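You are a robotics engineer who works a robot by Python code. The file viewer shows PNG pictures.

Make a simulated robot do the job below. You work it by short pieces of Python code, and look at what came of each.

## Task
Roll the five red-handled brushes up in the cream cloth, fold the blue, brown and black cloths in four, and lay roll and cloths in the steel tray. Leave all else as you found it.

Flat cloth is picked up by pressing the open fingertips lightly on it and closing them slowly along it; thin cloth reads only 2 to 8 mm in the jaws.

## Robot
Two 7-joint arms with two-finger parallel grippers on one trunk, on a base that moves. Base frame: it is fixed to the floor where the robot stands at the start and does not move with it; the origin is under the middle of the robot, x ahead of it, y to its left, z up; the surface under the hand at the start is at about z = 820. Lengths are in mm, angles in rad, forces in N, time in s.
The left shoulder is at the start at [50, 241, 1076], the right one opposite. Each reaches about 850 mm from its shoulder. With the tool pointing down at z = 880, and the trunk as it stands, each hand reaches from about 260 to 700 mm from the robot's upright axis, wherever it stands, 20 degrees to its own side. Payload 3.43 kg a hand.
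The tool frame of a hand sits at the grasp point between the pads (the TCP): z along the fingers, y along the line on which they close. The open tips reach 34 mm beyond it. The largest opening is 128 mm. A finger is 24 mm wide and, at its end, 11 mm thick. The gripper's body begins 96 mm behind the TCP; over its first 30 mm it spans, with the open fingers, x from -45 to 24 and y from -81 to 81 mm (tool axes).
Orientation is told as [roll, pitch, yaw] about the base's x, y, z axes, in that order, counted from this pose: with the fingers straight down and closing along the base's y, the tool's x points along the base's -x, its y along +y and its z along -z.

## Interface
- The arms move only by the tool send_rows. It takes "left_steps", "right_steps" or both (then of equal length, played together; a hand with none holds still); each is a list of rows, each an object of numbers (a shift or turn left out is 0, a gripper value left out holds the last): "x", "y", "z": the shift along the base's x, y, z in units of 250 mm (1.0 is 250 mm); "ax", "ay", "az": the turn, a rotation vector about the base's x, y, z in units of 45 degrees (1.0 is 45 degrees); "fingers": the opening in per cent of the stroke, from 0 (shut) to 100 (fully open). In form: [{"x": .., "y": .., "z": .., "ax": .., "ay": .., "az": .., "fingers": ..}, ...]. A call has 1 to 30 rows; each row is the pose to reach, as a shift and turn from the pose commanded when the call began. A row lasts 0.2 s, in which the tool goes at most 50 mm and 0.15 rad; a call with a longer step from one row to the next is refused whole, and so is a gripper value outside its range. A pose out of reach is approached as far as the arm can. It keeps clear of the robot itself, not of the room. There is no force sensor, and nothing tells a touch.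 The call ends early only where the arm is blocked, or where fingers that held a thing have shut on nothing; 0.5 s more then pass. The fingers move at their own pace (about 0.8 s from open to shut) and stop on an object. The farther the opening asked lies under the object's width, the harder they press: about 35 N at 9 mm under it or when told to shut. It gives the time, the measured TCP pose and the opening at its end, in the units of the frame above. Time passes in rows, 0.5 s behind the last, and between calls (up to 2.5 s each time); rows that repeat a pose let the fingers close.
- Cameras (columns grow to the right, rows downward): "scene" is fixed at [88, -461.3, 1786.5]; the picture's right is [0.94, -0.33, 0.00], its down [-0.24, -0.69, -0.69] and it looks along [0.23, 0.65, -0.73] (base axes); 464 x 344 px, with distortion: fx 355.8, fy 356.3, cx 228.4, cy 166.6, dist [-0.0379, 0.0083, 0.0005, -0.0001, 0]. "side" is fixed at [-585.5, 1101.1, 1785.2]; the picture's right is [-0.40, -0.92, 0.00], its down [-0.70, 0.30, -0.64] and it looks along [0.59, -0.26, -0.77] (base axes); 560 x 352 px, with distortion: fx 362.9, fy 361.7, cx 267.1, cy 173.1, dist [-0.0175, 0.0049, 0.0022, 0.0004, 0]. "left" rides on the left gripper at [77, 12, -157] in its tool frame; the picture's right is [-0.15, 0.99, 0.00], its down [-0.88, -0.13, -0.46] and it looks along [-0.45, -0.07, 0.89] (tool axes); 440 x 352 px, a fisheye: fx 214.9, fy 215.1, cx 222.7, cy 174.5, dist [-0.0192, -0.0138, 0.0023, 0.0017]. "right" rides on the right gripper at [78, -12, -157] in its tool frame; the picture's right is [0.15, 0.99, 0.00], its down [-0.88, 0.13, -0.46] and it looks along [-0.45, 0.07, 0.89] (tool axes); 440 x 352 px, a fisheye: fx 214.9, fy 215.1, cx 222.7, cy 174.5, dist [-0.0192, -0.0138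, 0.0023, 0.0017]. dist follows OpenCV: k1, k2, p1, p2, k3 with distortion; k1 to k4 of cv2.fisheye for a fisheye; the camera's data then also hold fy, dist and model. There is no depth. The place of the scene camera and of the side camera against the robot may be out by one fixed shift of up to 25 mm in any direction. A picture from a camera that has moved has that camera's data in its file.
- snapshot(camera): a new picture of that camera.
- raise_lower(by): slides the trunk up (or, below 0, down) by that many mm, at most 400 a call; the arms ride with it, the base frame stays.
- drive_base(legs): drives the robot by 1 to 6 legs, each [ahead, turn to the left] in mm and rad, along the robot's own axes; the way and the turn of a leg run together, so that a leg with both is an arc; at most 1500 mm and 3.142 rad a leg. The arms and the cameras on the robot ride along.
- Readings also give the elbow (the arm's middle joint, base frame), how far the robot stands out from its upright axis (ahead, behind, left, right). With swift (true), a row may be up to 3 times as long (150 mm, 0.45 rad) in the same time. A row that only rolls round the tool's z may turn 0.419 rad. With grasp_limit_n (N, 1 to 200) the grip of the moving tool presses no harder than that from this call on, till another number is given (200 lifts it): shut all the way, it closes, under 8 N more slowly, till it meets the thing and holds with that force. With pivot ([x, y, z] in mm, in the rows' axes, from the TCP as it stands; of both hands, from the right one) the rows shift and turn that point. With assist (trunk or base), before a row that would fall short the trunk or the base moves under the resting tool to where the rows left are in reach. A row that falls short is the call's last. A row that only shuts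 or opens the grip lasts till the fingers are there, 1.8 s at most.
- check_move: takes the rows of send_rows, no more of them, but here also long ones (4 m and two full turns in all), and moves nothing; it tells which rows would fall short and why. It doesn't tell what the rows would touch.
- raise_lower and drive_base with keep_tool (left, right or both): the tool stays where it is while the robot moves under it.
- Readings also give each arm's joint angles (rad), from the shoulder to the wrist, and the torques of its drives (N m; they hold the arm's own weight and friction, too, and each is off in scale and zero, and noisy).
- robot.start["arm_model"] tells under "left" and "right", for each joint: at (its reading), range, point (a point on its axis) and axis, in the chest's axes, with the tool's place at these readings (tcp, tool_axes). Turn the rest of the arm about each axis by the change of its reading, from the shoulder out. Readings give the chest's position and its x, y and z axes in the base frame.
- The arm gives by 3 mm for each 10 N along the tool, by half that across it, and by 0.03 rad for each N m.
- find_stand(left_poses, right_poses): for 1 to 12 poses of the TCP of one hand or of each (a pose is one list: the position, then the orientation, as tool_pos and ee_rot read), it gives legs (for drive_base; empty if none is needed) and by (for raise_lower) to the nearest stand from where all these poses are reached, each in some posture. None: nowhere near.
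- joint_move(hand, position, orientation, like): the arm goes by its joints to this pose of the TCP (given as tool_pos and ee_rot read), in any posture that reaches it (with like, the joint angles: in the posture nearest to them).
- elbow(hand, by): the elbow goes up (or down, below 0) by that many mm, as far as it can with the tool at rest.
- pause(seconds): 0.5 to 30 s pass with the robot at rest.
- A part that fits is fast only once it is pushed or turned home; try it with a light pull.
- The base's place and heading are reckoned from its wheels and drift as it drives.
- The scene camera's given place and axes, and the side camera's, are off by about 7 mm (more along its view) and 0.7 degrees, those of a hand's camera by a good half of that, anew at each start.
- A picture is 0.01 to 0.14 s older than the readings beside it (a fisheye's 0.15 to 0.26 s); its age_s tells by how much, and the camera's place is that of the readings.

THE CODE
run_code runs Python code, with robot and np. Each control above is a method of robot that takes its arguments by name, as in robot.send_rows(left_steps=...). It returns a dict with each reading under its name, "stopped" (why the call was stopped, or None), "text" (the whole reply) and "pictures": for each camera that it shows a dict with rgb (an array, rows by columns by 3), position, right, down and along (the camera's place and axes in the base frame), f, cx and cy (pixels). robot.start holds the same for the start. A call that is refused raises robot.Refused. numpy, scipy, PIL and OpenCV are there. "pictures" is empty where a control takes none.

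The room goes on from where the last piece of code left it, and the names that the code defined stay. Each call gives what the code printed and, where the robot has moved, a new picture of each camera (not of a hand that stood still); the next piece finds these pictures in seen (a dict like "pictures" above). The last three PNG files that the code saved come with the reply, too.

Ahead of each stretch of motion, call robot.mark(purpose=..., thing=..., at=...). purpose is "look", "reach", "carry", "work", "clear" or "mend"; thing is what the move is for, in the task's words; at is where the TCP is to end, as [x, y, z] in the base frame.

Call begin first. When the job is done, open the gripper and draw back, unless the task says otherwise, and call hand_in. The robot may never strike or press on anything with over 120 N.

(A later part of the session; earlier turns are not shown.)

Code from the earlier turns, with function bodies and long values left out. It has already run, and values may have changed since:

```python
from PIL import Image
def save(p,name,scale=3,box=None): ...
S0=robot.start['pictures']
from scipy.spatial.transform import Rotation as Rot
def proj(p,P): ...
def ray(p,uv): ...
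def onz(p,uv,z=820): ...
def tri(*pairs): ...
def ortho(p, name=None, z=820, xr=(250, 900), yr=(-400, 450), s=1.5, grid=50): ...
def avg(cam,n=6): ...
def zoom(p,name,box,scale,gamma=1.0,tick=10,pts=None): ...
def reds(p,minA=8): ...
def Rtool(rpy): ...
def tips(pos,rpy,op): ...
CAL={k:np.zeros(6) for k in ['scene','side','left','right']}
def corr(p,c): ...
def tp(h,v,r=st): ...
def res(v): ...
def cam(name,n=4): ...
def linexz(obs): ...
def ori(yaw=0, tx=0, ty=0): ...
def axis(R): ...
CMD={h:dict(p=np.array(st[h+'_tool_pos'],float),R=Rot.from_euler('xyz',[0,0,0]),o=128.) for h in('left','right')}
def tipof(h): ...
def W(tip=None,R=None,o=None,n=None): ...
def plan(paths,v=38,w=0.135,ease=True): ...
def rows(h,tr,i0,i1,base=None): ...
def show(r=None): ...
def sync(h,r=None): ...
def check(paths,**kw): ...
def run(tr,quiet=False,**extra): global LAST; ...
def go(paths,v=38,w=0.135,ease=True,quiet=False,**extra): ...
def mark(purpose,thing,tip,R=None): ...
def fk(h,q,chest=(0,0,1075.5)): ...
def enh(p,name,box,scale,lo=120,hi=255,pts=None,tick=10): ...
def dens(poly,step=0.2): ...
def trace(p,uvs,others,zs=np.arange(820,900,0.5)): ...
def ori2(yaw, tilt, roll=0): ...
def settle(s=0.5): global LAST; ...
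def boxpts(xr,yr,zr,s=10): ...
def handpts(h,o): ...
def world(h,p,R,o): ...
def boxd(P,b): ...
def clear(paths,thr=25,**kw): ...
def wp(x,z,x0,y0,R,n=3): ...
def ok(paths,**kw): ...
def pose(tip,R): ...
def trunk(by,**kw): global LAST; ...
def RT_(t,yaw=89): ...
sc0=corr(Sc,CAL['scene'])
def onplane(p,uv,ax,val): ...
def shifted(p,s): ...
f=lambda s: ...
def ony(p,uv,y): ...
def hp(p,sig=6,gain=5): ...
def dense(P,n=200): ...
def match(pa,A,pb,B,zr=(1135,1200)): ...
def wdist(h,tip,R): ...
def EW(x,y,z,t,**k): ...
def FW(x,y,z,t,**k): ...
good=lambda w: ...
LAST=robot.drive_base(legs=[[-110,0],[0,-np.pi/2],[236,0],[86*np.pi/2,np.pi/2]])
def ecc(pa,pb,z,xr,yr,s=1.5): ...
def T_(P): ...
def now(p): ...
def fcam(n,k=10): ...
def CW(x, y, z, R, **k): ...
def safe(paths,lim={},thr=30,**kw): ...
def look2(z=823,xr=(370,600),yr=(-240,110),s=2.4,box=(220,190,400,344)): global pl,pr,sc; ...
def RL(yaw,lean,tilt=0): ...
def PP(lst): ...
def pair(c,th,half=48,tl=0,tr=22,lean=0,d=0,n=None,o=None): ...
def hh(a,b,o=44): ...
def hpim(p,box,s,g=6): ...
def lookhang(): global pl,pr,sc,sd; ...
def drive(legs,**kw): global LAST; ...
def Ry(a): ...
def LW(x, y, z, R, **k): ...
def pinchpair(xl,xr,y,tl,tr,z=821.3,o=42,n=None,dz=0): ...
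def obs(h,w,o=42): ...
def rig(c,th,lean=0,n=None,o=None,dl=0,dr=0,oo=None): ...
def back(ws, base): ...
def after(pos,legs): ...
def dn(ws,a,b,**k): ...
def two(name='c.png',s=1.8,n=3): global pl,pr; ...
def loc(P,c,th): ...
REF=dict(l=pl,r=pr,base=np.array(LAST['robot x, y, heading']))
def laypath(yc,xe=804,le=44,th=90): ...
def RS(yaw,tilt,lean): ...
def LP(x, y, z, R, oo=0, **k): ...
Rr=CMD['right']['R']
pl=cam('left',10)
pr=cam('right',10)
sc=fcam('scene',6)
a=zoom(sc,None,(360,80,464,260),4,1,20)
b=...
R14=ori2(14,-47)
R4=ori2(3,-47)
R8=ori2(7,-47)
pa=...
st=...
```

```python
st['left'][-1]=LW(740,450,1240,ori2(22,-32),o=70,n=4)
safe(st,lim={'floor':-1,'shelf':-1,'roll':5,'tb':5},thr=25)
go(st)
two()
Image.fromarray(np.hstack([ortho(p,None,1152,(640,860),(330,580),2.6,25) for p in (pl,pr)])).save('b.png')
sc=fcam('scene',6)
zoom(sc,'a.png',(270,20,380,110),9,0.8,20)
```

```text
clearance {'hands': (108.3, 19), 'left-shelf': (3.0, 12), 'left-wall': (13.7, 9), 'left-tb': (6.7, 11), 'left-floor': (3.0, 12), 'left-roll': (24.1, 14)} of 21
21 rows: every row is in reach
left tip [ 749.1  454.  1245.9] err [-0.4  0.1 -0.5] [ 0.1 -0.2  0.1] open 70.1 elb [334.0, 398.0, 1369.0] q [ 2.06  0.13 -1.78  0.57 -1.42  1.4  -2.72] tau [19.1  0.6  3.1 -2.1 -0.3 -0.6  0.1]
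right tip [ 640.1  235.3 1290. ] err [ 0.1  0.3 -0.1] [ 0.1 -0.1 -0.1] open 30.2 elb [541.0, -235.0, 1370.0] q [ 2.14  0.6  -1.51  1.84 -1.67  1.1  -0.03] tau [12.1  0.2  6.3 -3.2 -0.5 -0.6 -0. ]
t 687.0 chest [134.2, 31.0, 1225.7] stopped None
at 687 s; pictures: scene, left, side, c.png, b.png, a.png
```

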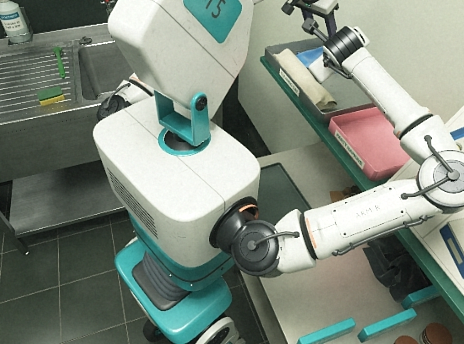

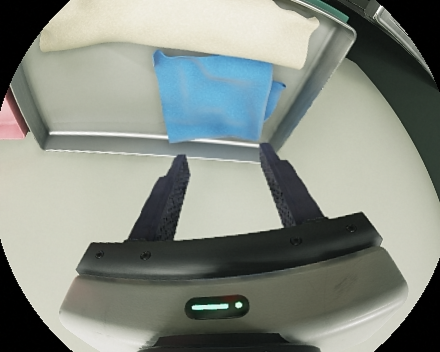

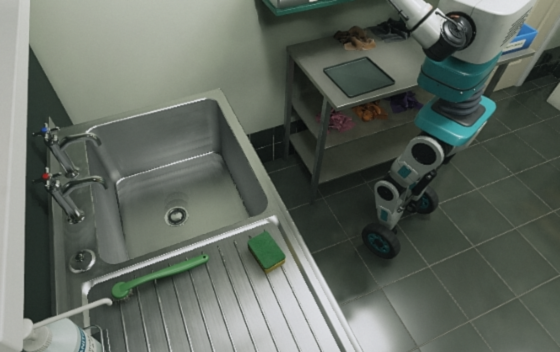

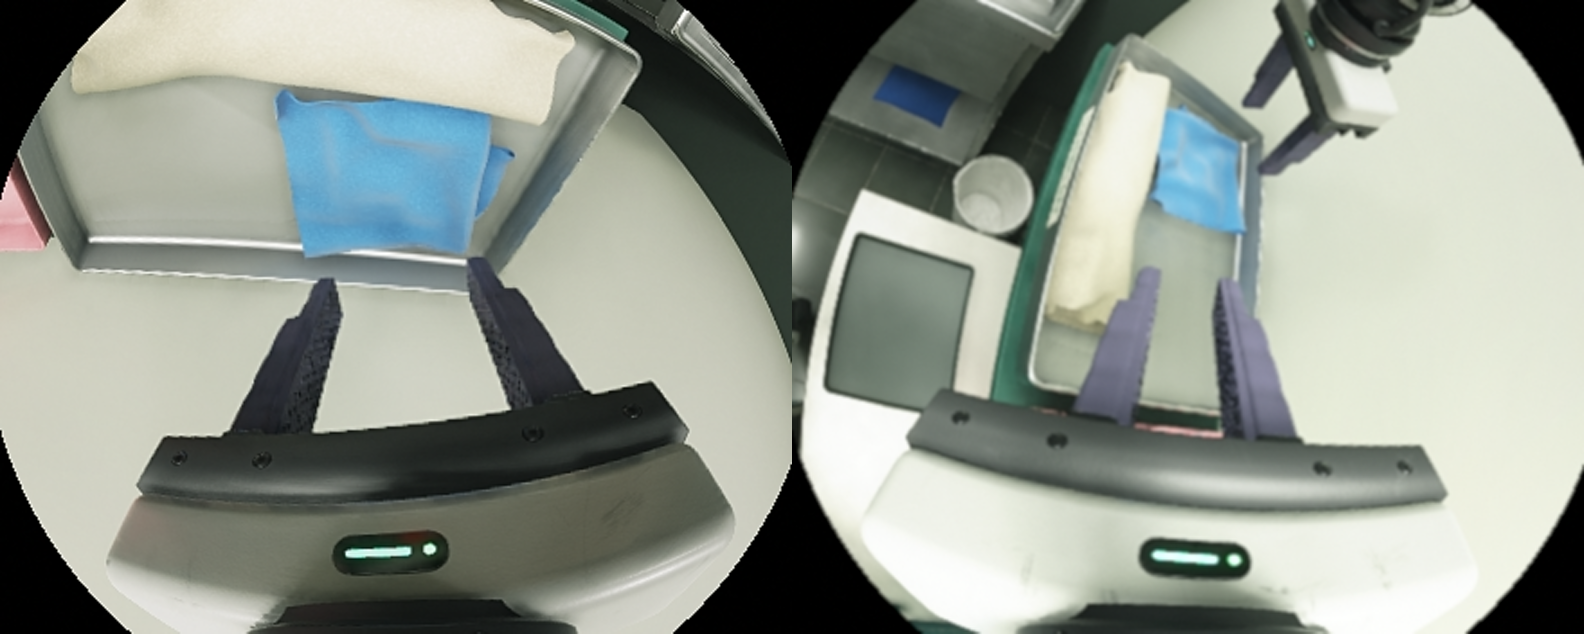

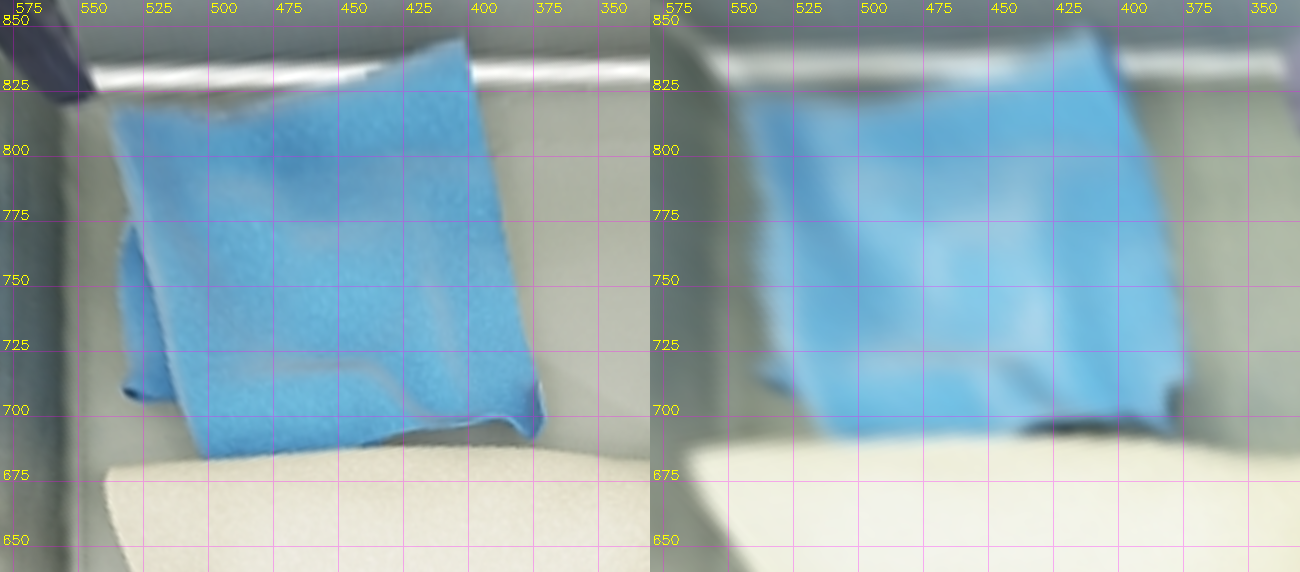

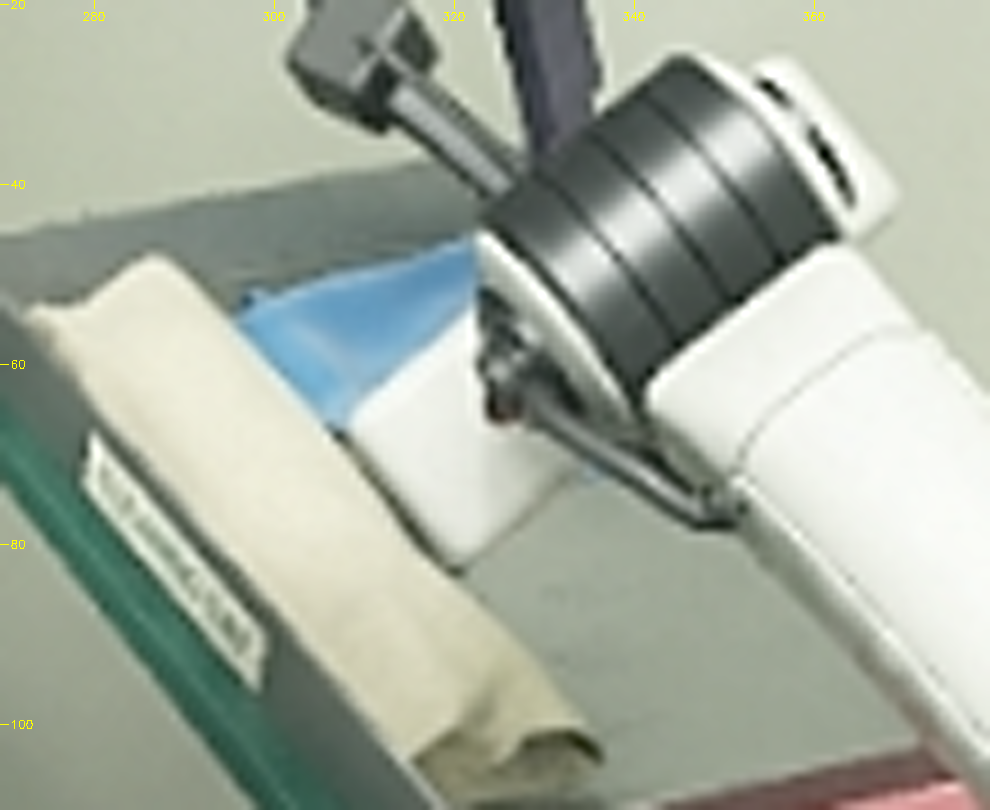

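```python
print(tri((pl,(259,141)),(pr,(250,79))),tri((pl,(170,143)),(pr,(251,130))))
BLUE=dict(l=pl,r=pr)
LEGB=[[-85,-0.428]]
b0=np.array(LAST['robot x, y, heading']);bs=after(b0,LEGB);Rz=Rot.from_euler('z',bs[2]-b0[2]);print(bs)
for h in CMD: print(h,(Rz.apply(np.array(LAST[h+'_tool_pos'])-[b0[0],b0[1],0])+[bs[0],bs[1],0]).round(),(Rz.apply(np.array(LAST[h+'_elbow'])-[b0[0],b0[1],0])+[bs[0],bs[1],0]).round())
robot.mark(purpose='reach',thing='brown cloth',at=[685.,160.,850.])
drive(LEGB);show()
two()
sc=fcam('scene',10)
zoom(sc,'a.png',(310,170,430,310),7,0.7,20)
a=np.hstack([ortho(p,None,838,(360,640),(70,420),1.4,50) for p in (sc,REF['r'],pr)])
Image.fromarray(a).save('b.png')
```

```text
(array([ 815.9,  536.9, 1160.1]), [3.8, 3.8]) (array([ 845.4,  403.4, 1152.6]), [0.0, 0.0])
[ 5.36651896e+01  1.67474080e+01 -3.70000000e-02]
left [ 768.  148. 1275.] [ 385.  268. 1369.]
right [ 573.  -21. 1310.] [ 311. -394. 1370.]
None [51.6, 18.4, -0.027] [48.9, 15.7, 1225.7]
left tip [ 783.1  151.7 1247. ] err [0. 0. 0.] [0. 0. 0.] open 70.1 elb [382.0, 268.0, 1369.0] q [ 2.06  0.13 -1.78  0.56 -1.42  1.4  -2.72] tau [18.6  0.   3.3 -2.2 -0.2 -0.5  0.1]
right tip [ 593.7   -3.8 1290.2] err [0. 0. 0.] [0. 0. 0.] open 30.2 elb [312.0, -392.0, 1369.0] q [ 2.14  0.6  -1.5   1.84 -1.67  1.1  -0.03] tau [12.8  0.1  6.4 -3.2 -0.5 -0.6  0. ]
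t 689.0 chest [48.9, 15.7, 1225.7] stopped None
at 689 s; pictures: scene, right, left, side, c.png, a.png, b.png
```

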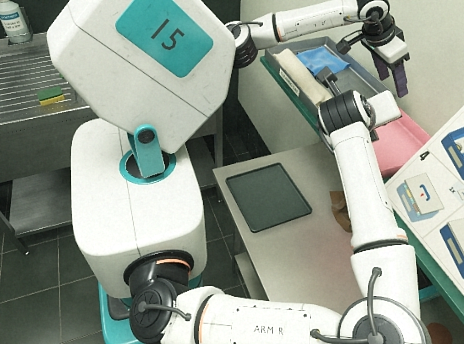

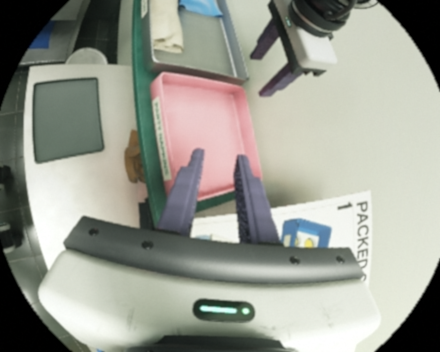

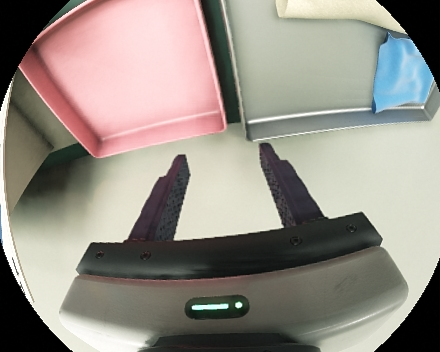

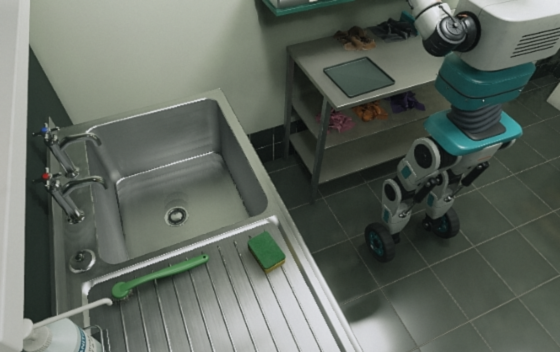

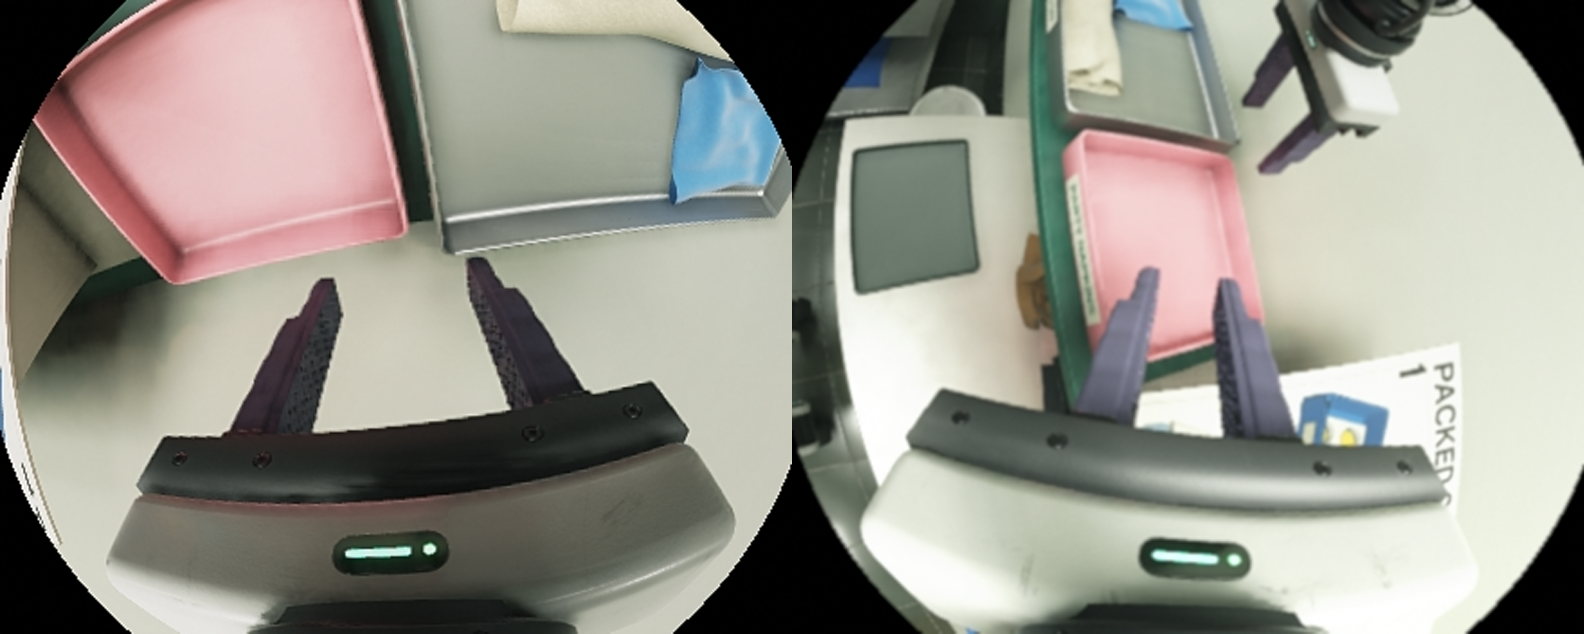

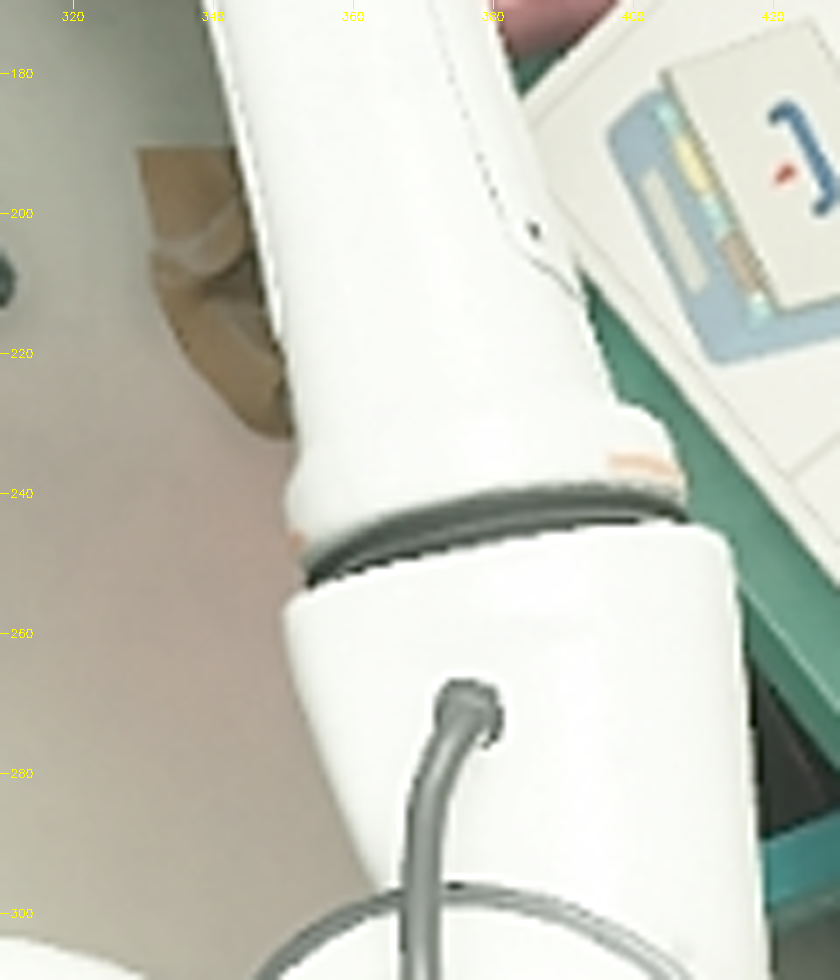

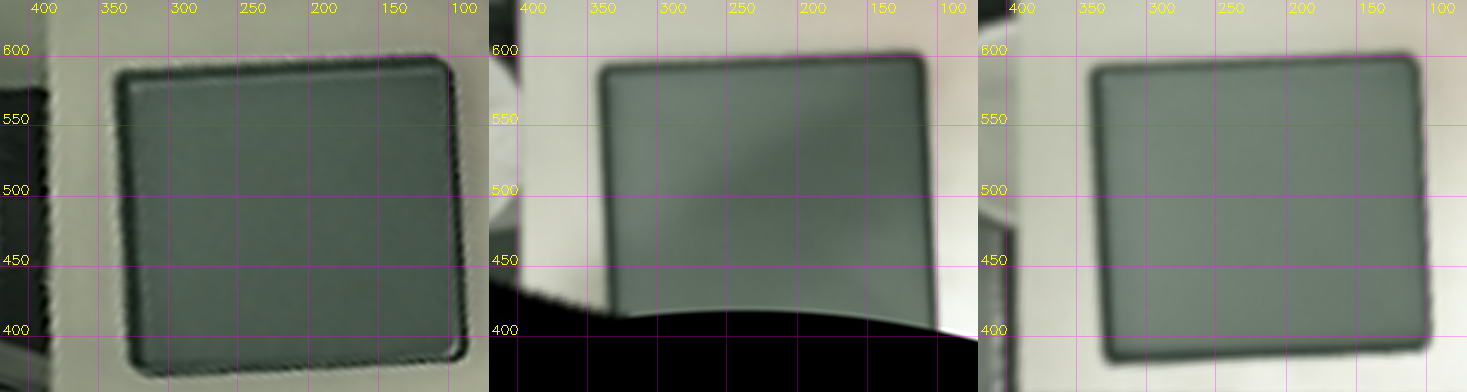

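```python
RLa=ori2(0,-36);RRa=ori2(-180,36)
pa={'left':[W((640,175,1255),ori2(0,-30),o=50),W((545,180,1190),ori2(0,-25),o=40),W((545,175,1000),ori2(0,-28)),W((650,165,885),RLa,o=34,n=5)],
    'right':[W((530,-60,1250),RS(-125,30,25),o=30),W((480,-90,1130),RS(-150,20,15)),W((510,-70,940),ori2(-175,26)),W((625,-35,872),RRa,o=34)]}
safe(pa,thr=40)
mark('reach','brown cloth',(715,150,828),RLa)
go(pa)
two(n=6)
Image.fromarray((255*(np.hstack([ortho(p,None,832,(640,860),(-40,200),3.0,25) for p in (pl,pr)])/255.)**0.7).astype(np.uint8)).save('b.png')
sc=fcam('scene',10)
zoom(sc,'a.png',(310,170,430,310),7,0.7,20)
```

```text
clearance {'hands': (32.4, 22), 'left-shelf': (29.5, 11), 'right-shelf': (24.2, 21), 'right-card': (14.3, 1)} of 23
23 rows: every row is in reach
left tip [650.5 165.2 884.8] err [ 0.6  0.2 -0.1] [ 0.   0.2 -0.1] open 32.8 elb [379.0, 402.0, 1250.0] q [ 1.68  0.58 -2.13  1.77 -2.31  0.95 -1.54] tau [16.   0.2  6.1 -0.6 -0.6  0.1  0.1]
right tip [624.9 -34.7 871.8] err [-0.2  0.3 -0.3] [-0.  -0.2 -0.1] open 33.2 elb [392.0, -302.0, 1206.0] q [ 1.51  0.28 -1.95  1.65 -2.36  1.15  1.66] tau [15.1  0.   6.5 -0.3 -0.5  0.  -0. ]
t 694.2 chest [49.0, 16.0, 1232.3] stopped None
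at 694 s; pictures: scene, right, left, side, c.png, b.png, a.png
```

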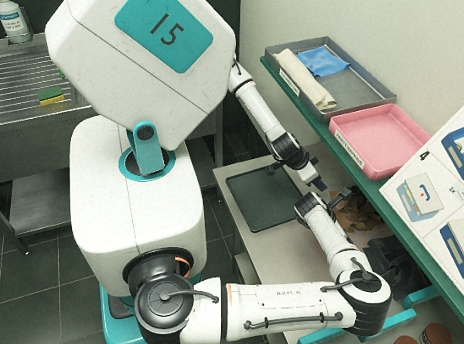

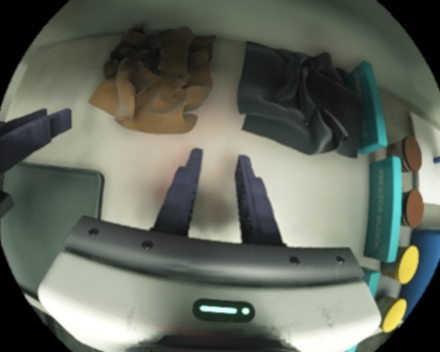

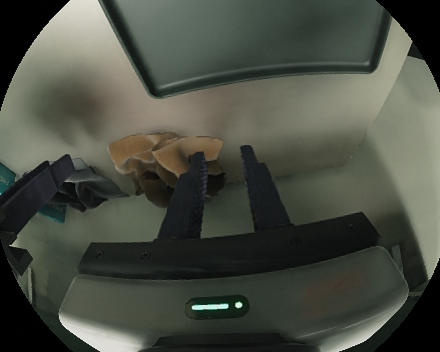

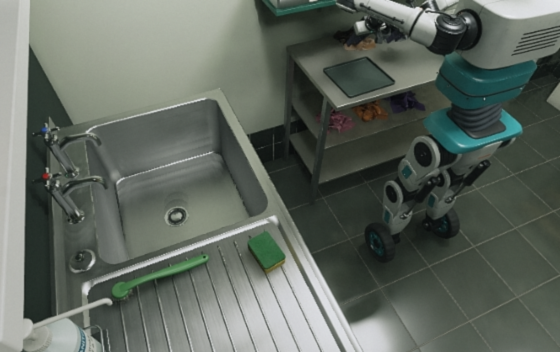

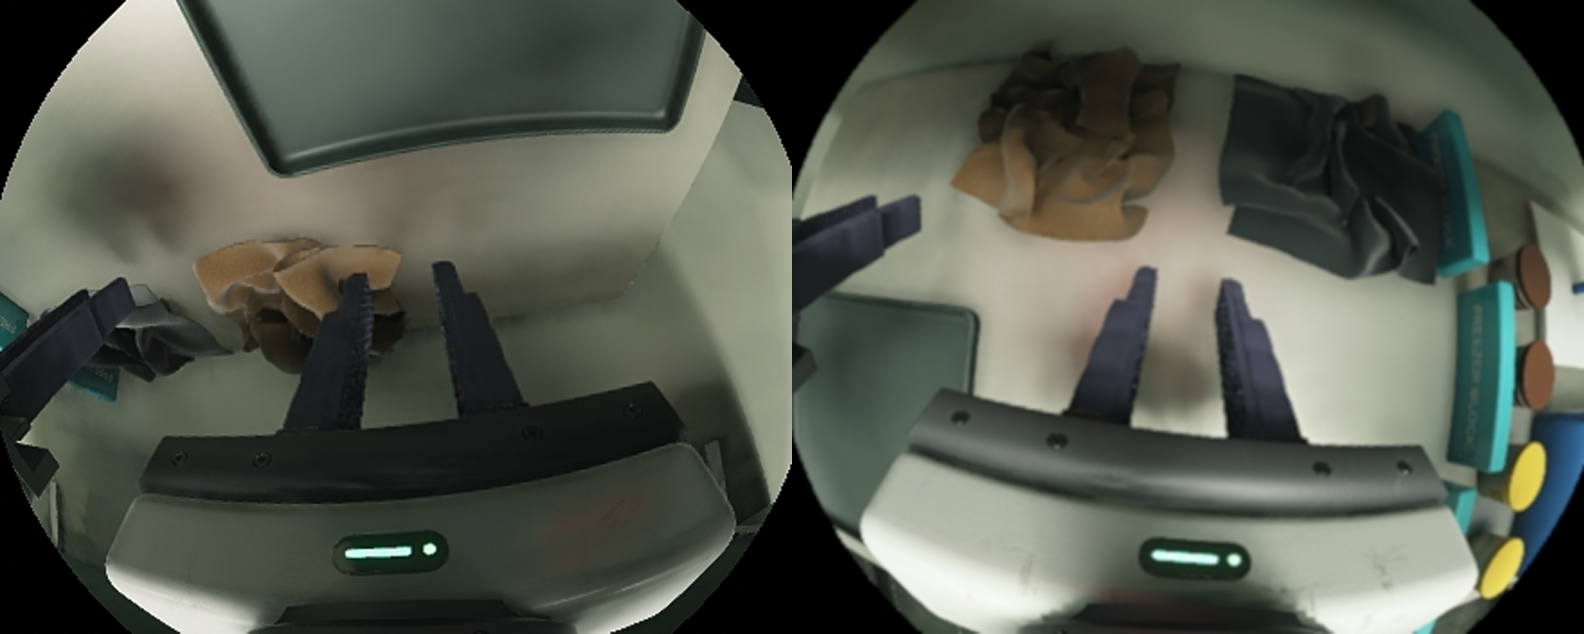

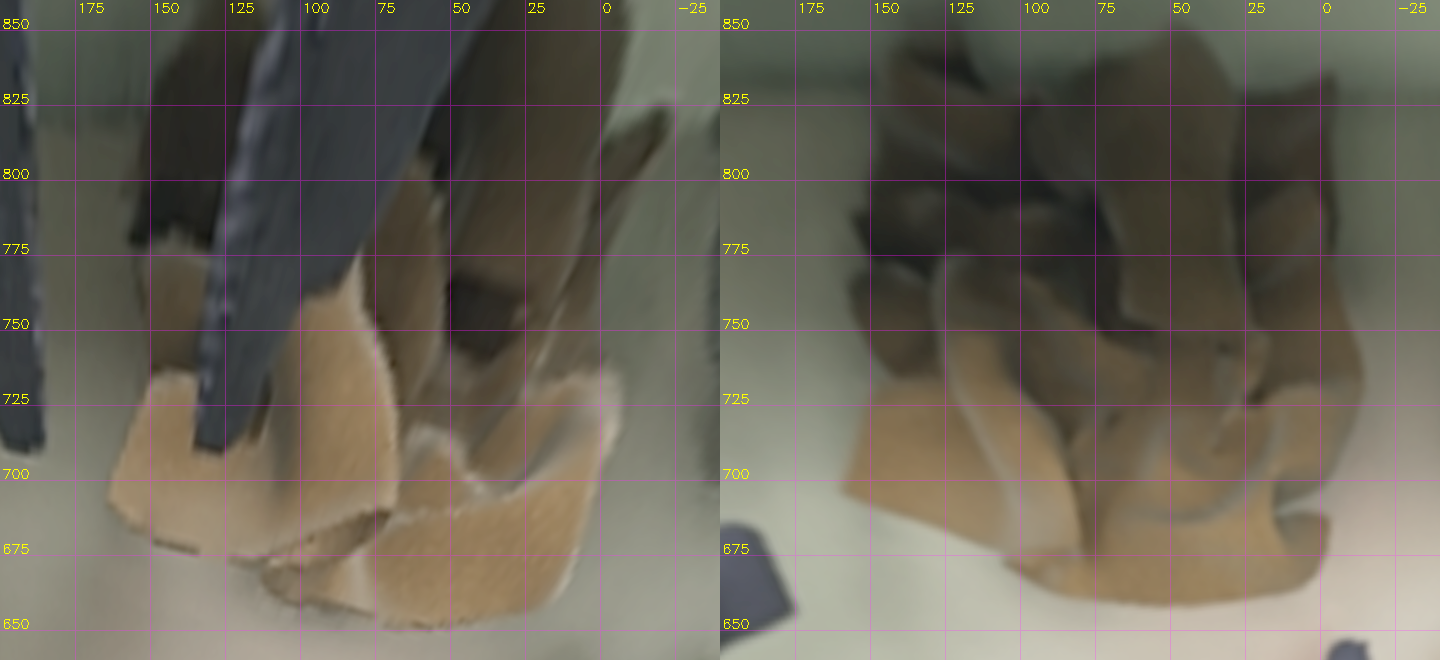

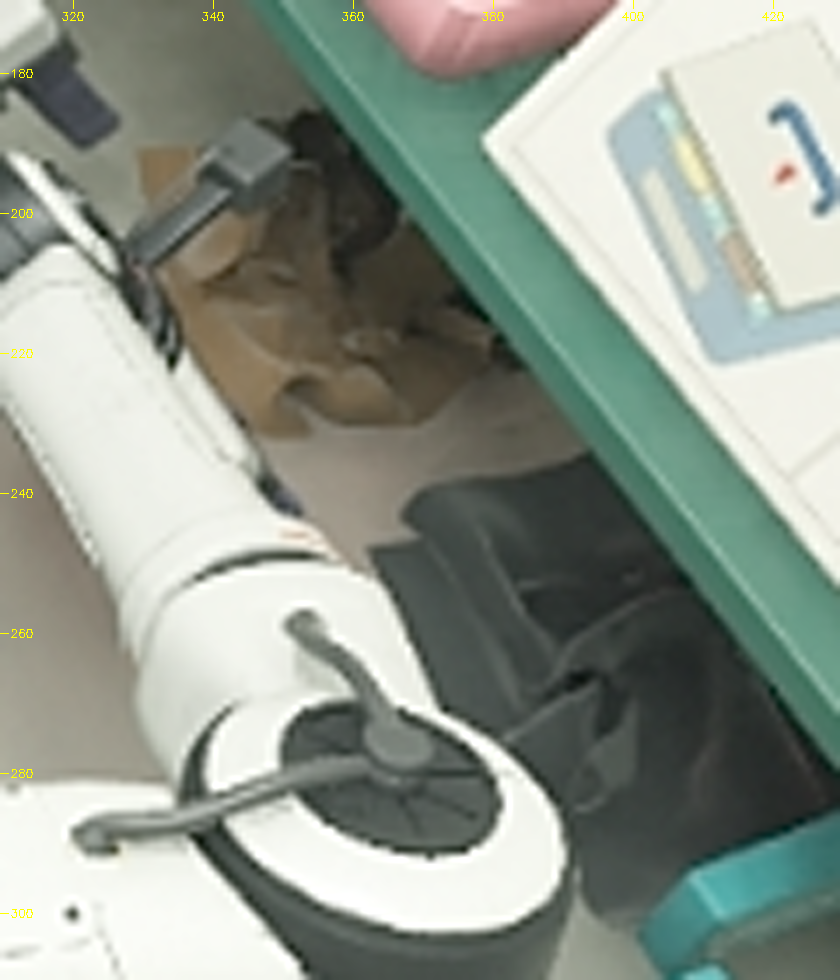

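```python
pl=cam('left',14);pr=cam('right',14)
q=dict(pl);a=hpim(pl,(100,120,235,190),5.5,5)[::-1,:]
a=hpim(pl,(100,120,235,190),5.5,5);b=hpim(pr,(85,65,220,140),5.5,8)
Image.fromarray(np.vstack([a,b])).save('a.png')
b=hpim(pr,(150,85,220,140),11,8);a=hpim(pl,(100,125,170,180),11,5)
Image.fromarray(np.vstack([a,b])).save('b.png')
```

```text
at 694 s; pictures: a.png, b.png
```

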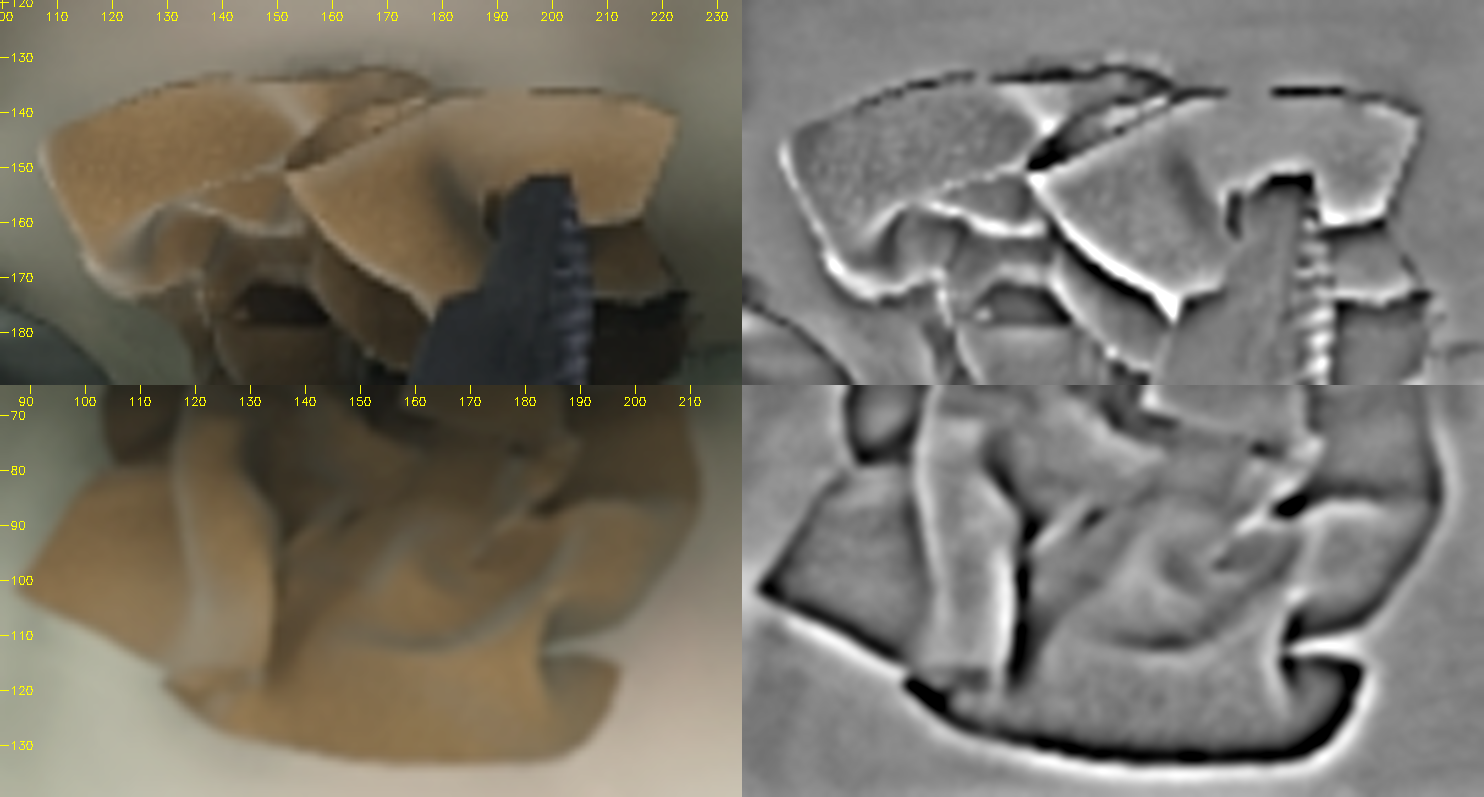

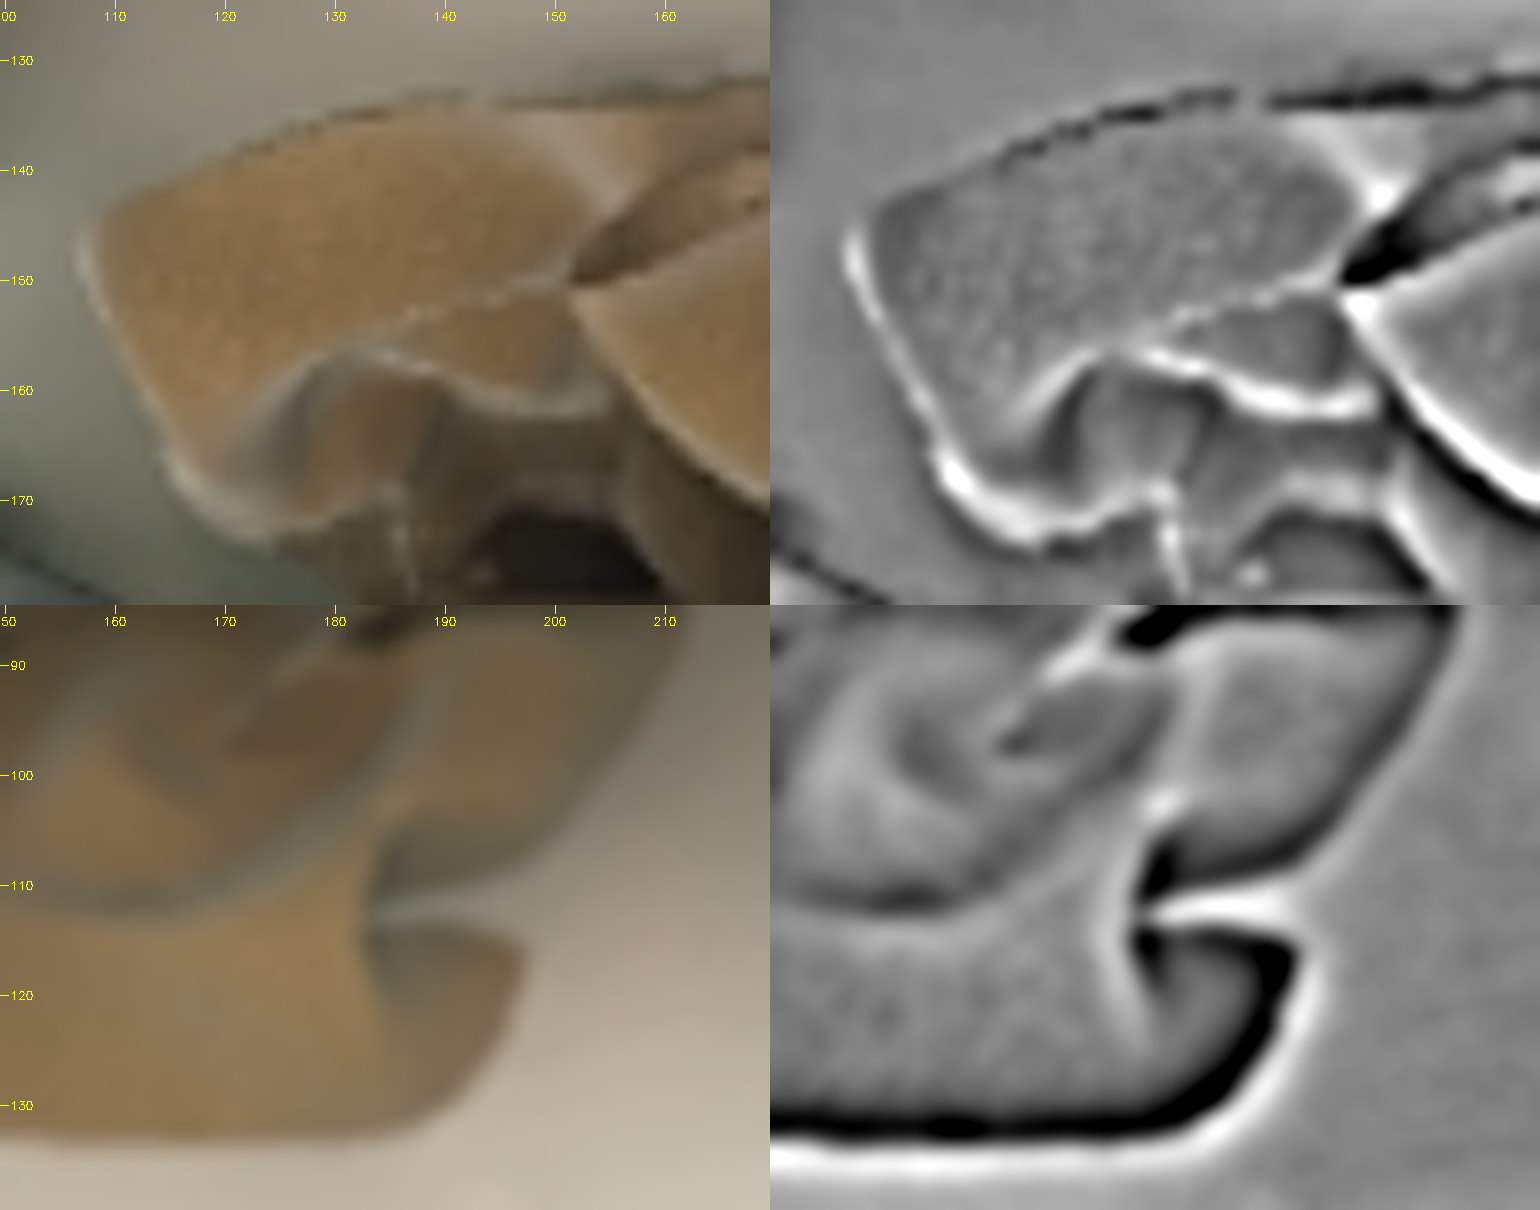

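```python
print('A',tri((pl,(222.5,141)),(pr,(88,102)),(sc,(329.5,190.5))))
print('A2',tri((pl,(222.5,141)),(pr,(88,102))))
print('B',tri((pr,(197.5,115)),(sc,(353.8,231.8))),onz(pr,(197.5,115),822).round())
print('crest',tri((pr,(183,112)),(sc,(350.5,224))),tri((pr,(183,112)),(pl,(116,168))))
print('hem',[onz(pr,u,822).round() for u in ((194,127),(187,132),(170,133),(150,133))])
print('behind',[onz(pr,u,822).round() for u in ((197,108),(204,100),(211,87))])
print('Aedge',[onz(pr,u,825).round() for u in ((102,81),(114,116),(119,100))])
```

```text
A (array([699.4, 163.9, 828. ]), [0.0, 2.3, 2.3])
A2 (array([699. , 163.3, 827. ]), [1.1, 1.1])
B (array([694.1,  -2.1, 820.3]), [0.0, 0.0]) [693.  -2. 822.]
crest (array([683.1,  13. , 847.8]), [0.0, 0.0]) (array([685.6,  15. , 849.3]), [3.5, 3.5])
hem [array([676.,  -1., 822.]), array([668.,   7., 822.]), array([664.,  28., 822.]), array([661.,  54., 822.])]
behind [array([703.,   0., 822.]), array([717.,  -7., 822.]), array([739., -13., 822.])]
Aedge [array([735., 152., 825.]), array([679., 111., 825.]), array([704., 111., 825.])]
at 694 s; pictures: none, as the robot has not moved
```

```python
RRb=ori2(-180,33)
pa={'left':[W((655,212,880),ori2(0,-34),o=31),W(),W()],
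    'right':[LW(668,4,872,RRb,o=29),LW(674,6.5,850,RRb,n=2),LW(675,6.5,820.6,RRb,n=4)]}
safe(pa,thr=40)
mark('reach','brown cloth',pa['right'][-1]['tip'],RRb)
go(pa)
two(n=4)
Image.fromarray(hpim(pr,(150,100,290,200),5.5,6)).save('b.png')
```

```text
clearance {'hands': (35.2, 0), 'left-shelf': (39.1, 2), 'right-shelf': (14.9, 3), 'right-pink': (36.6, 2), 'right-table': (0.6, 8)} of 9
9 rows: every row is in reach
left tip [655.4 212.6 879.5] err [ 0.4  0.7 -0.5] [-0.1  0.1 -0.2] open 29.8 elb [361.0, 431.0, 1252.0] q [ 1.7   0.68 -2.16  1.75 -2.26  0.86 -1.67] tau [15.4 -0.2  6.  -0.7 -0.4 -0.1  0.1]
right tip [685.4   7.6 827.9] err [0.3 1.  0.7] [ 0.  -0.1  0.2] open 30.1 elb [396.0, -231.0, 1169.0] q [ 1.39  0.05 -1.91  1.15 -2.22  0.99  1.4 ] tau [15.  -0.6  5.3 -0.2 -0.2 -0.1 -0. ]
t 697.2 chest [48.7, 16.0, 1232.3] stopped None
at 697 s; pictures: scene, right, left, side, c.png, b.png
```

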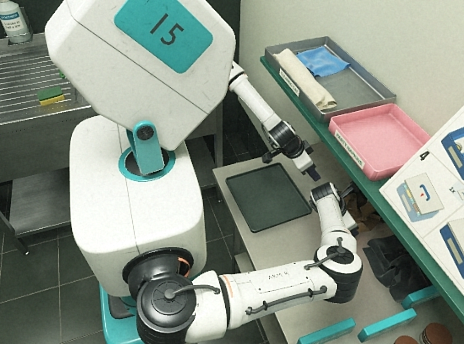

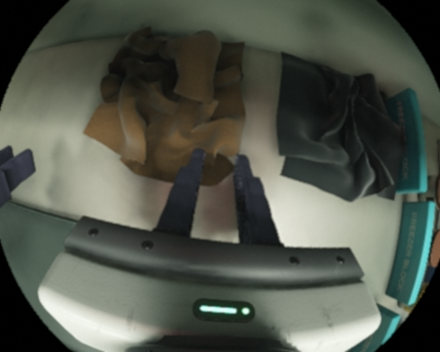

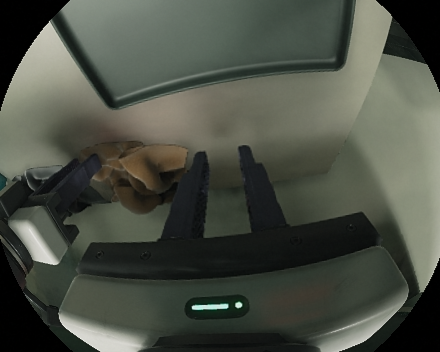

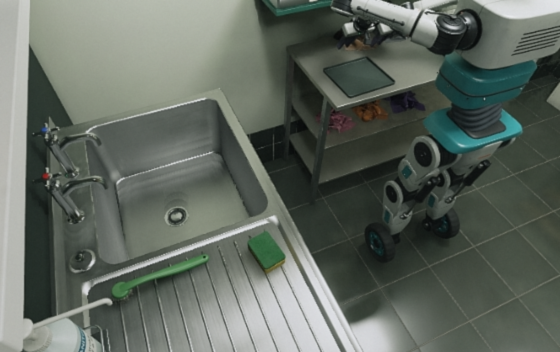

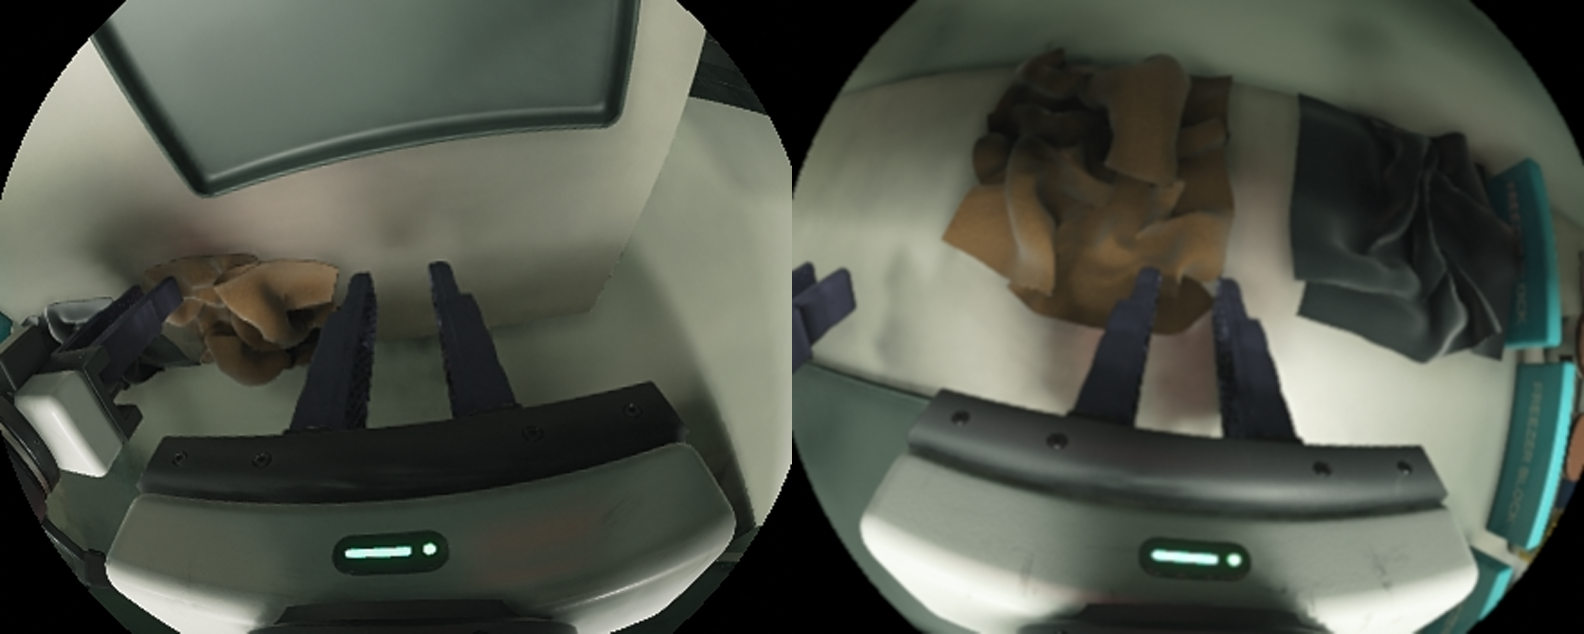

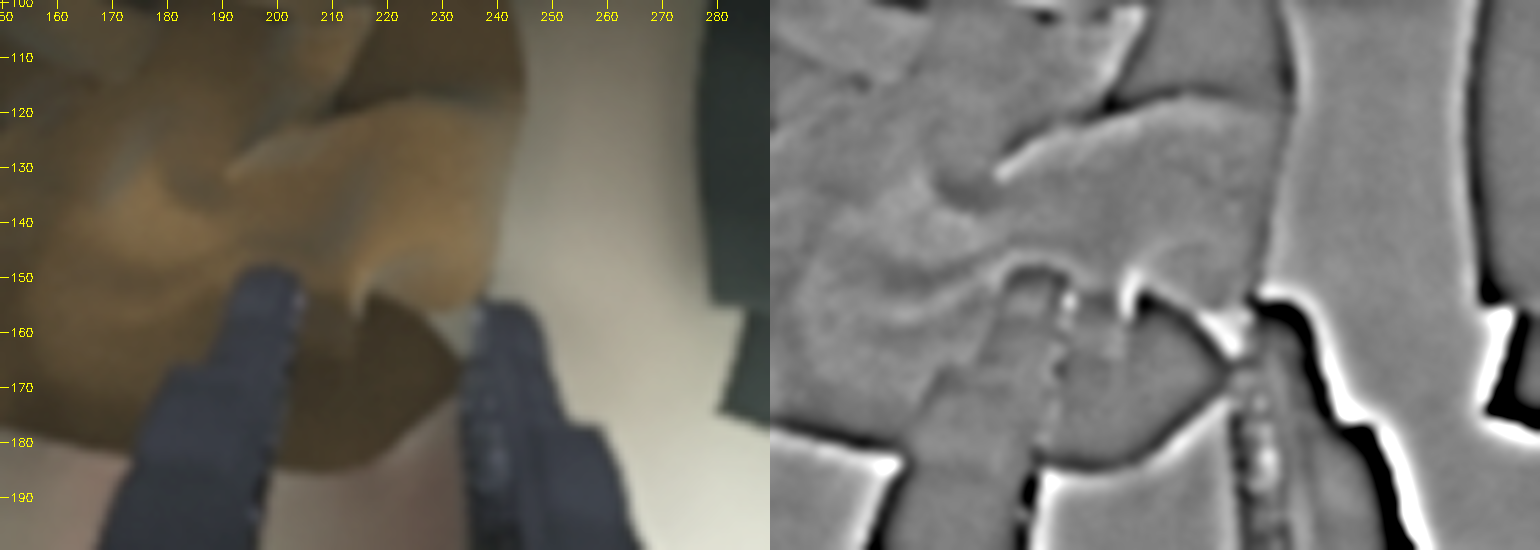

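```python
mark('work','brown cloth',(660,-42,850),RRb)
go({'right':[LW(671,6.5,820.5,RRb,o=0,n=7),W(n=2)]},ease=False,quiet=True)
print(LAST['right_opening'])
pa={'right':[LW(664,-2,842,RRb,n=3),LW(648,-40,850,RRb,n=4)]}
safe(pa,thr=30)
go(pa)
two(n=6)
Image.fromarray((255*(np.hstack([ortho(p,None,828,(620,840),(-80,200),2.6,25) for p in (pl,pr)])/255.)**0.7).astype(np.uint8)).save('b.png')
```

```text
6.0
clearance {'hands': (39.4, 0), 'right-table': (7.0, 0)} of 7
7 rows: every row is in reach
left tip [655.4 212.7 879.5] err [ 0.5  0.8 -0.4] [-0.1  0.2 -0.2] open 29.8 elb [361.0, 432.0, 1253.0] q [ 1.7   0.69 -2.16  1.75 -2.25  0.86 -1.67] tau [15.4 -0.6  6.  -0.8 -0.4 -0.   0.1]
right tip [658.4 -40.1 856.5] err [ 0.3 -0.1 -0.1] [ 0.  -0.1  0.1] open 2.0 elb [394.0, -292.0, 1198.0] q [ 1.48  0.24 -1.93  1.45 -2.25  1.05  1.49] tau [15.8  0.3  6.2 -0.  -0.5  0.   0. ]
t 711.8 chest [49.0, 16.0, 1232.3] stopped None
at 712 s; pictures: scene, right, side, c.png, b.png
```

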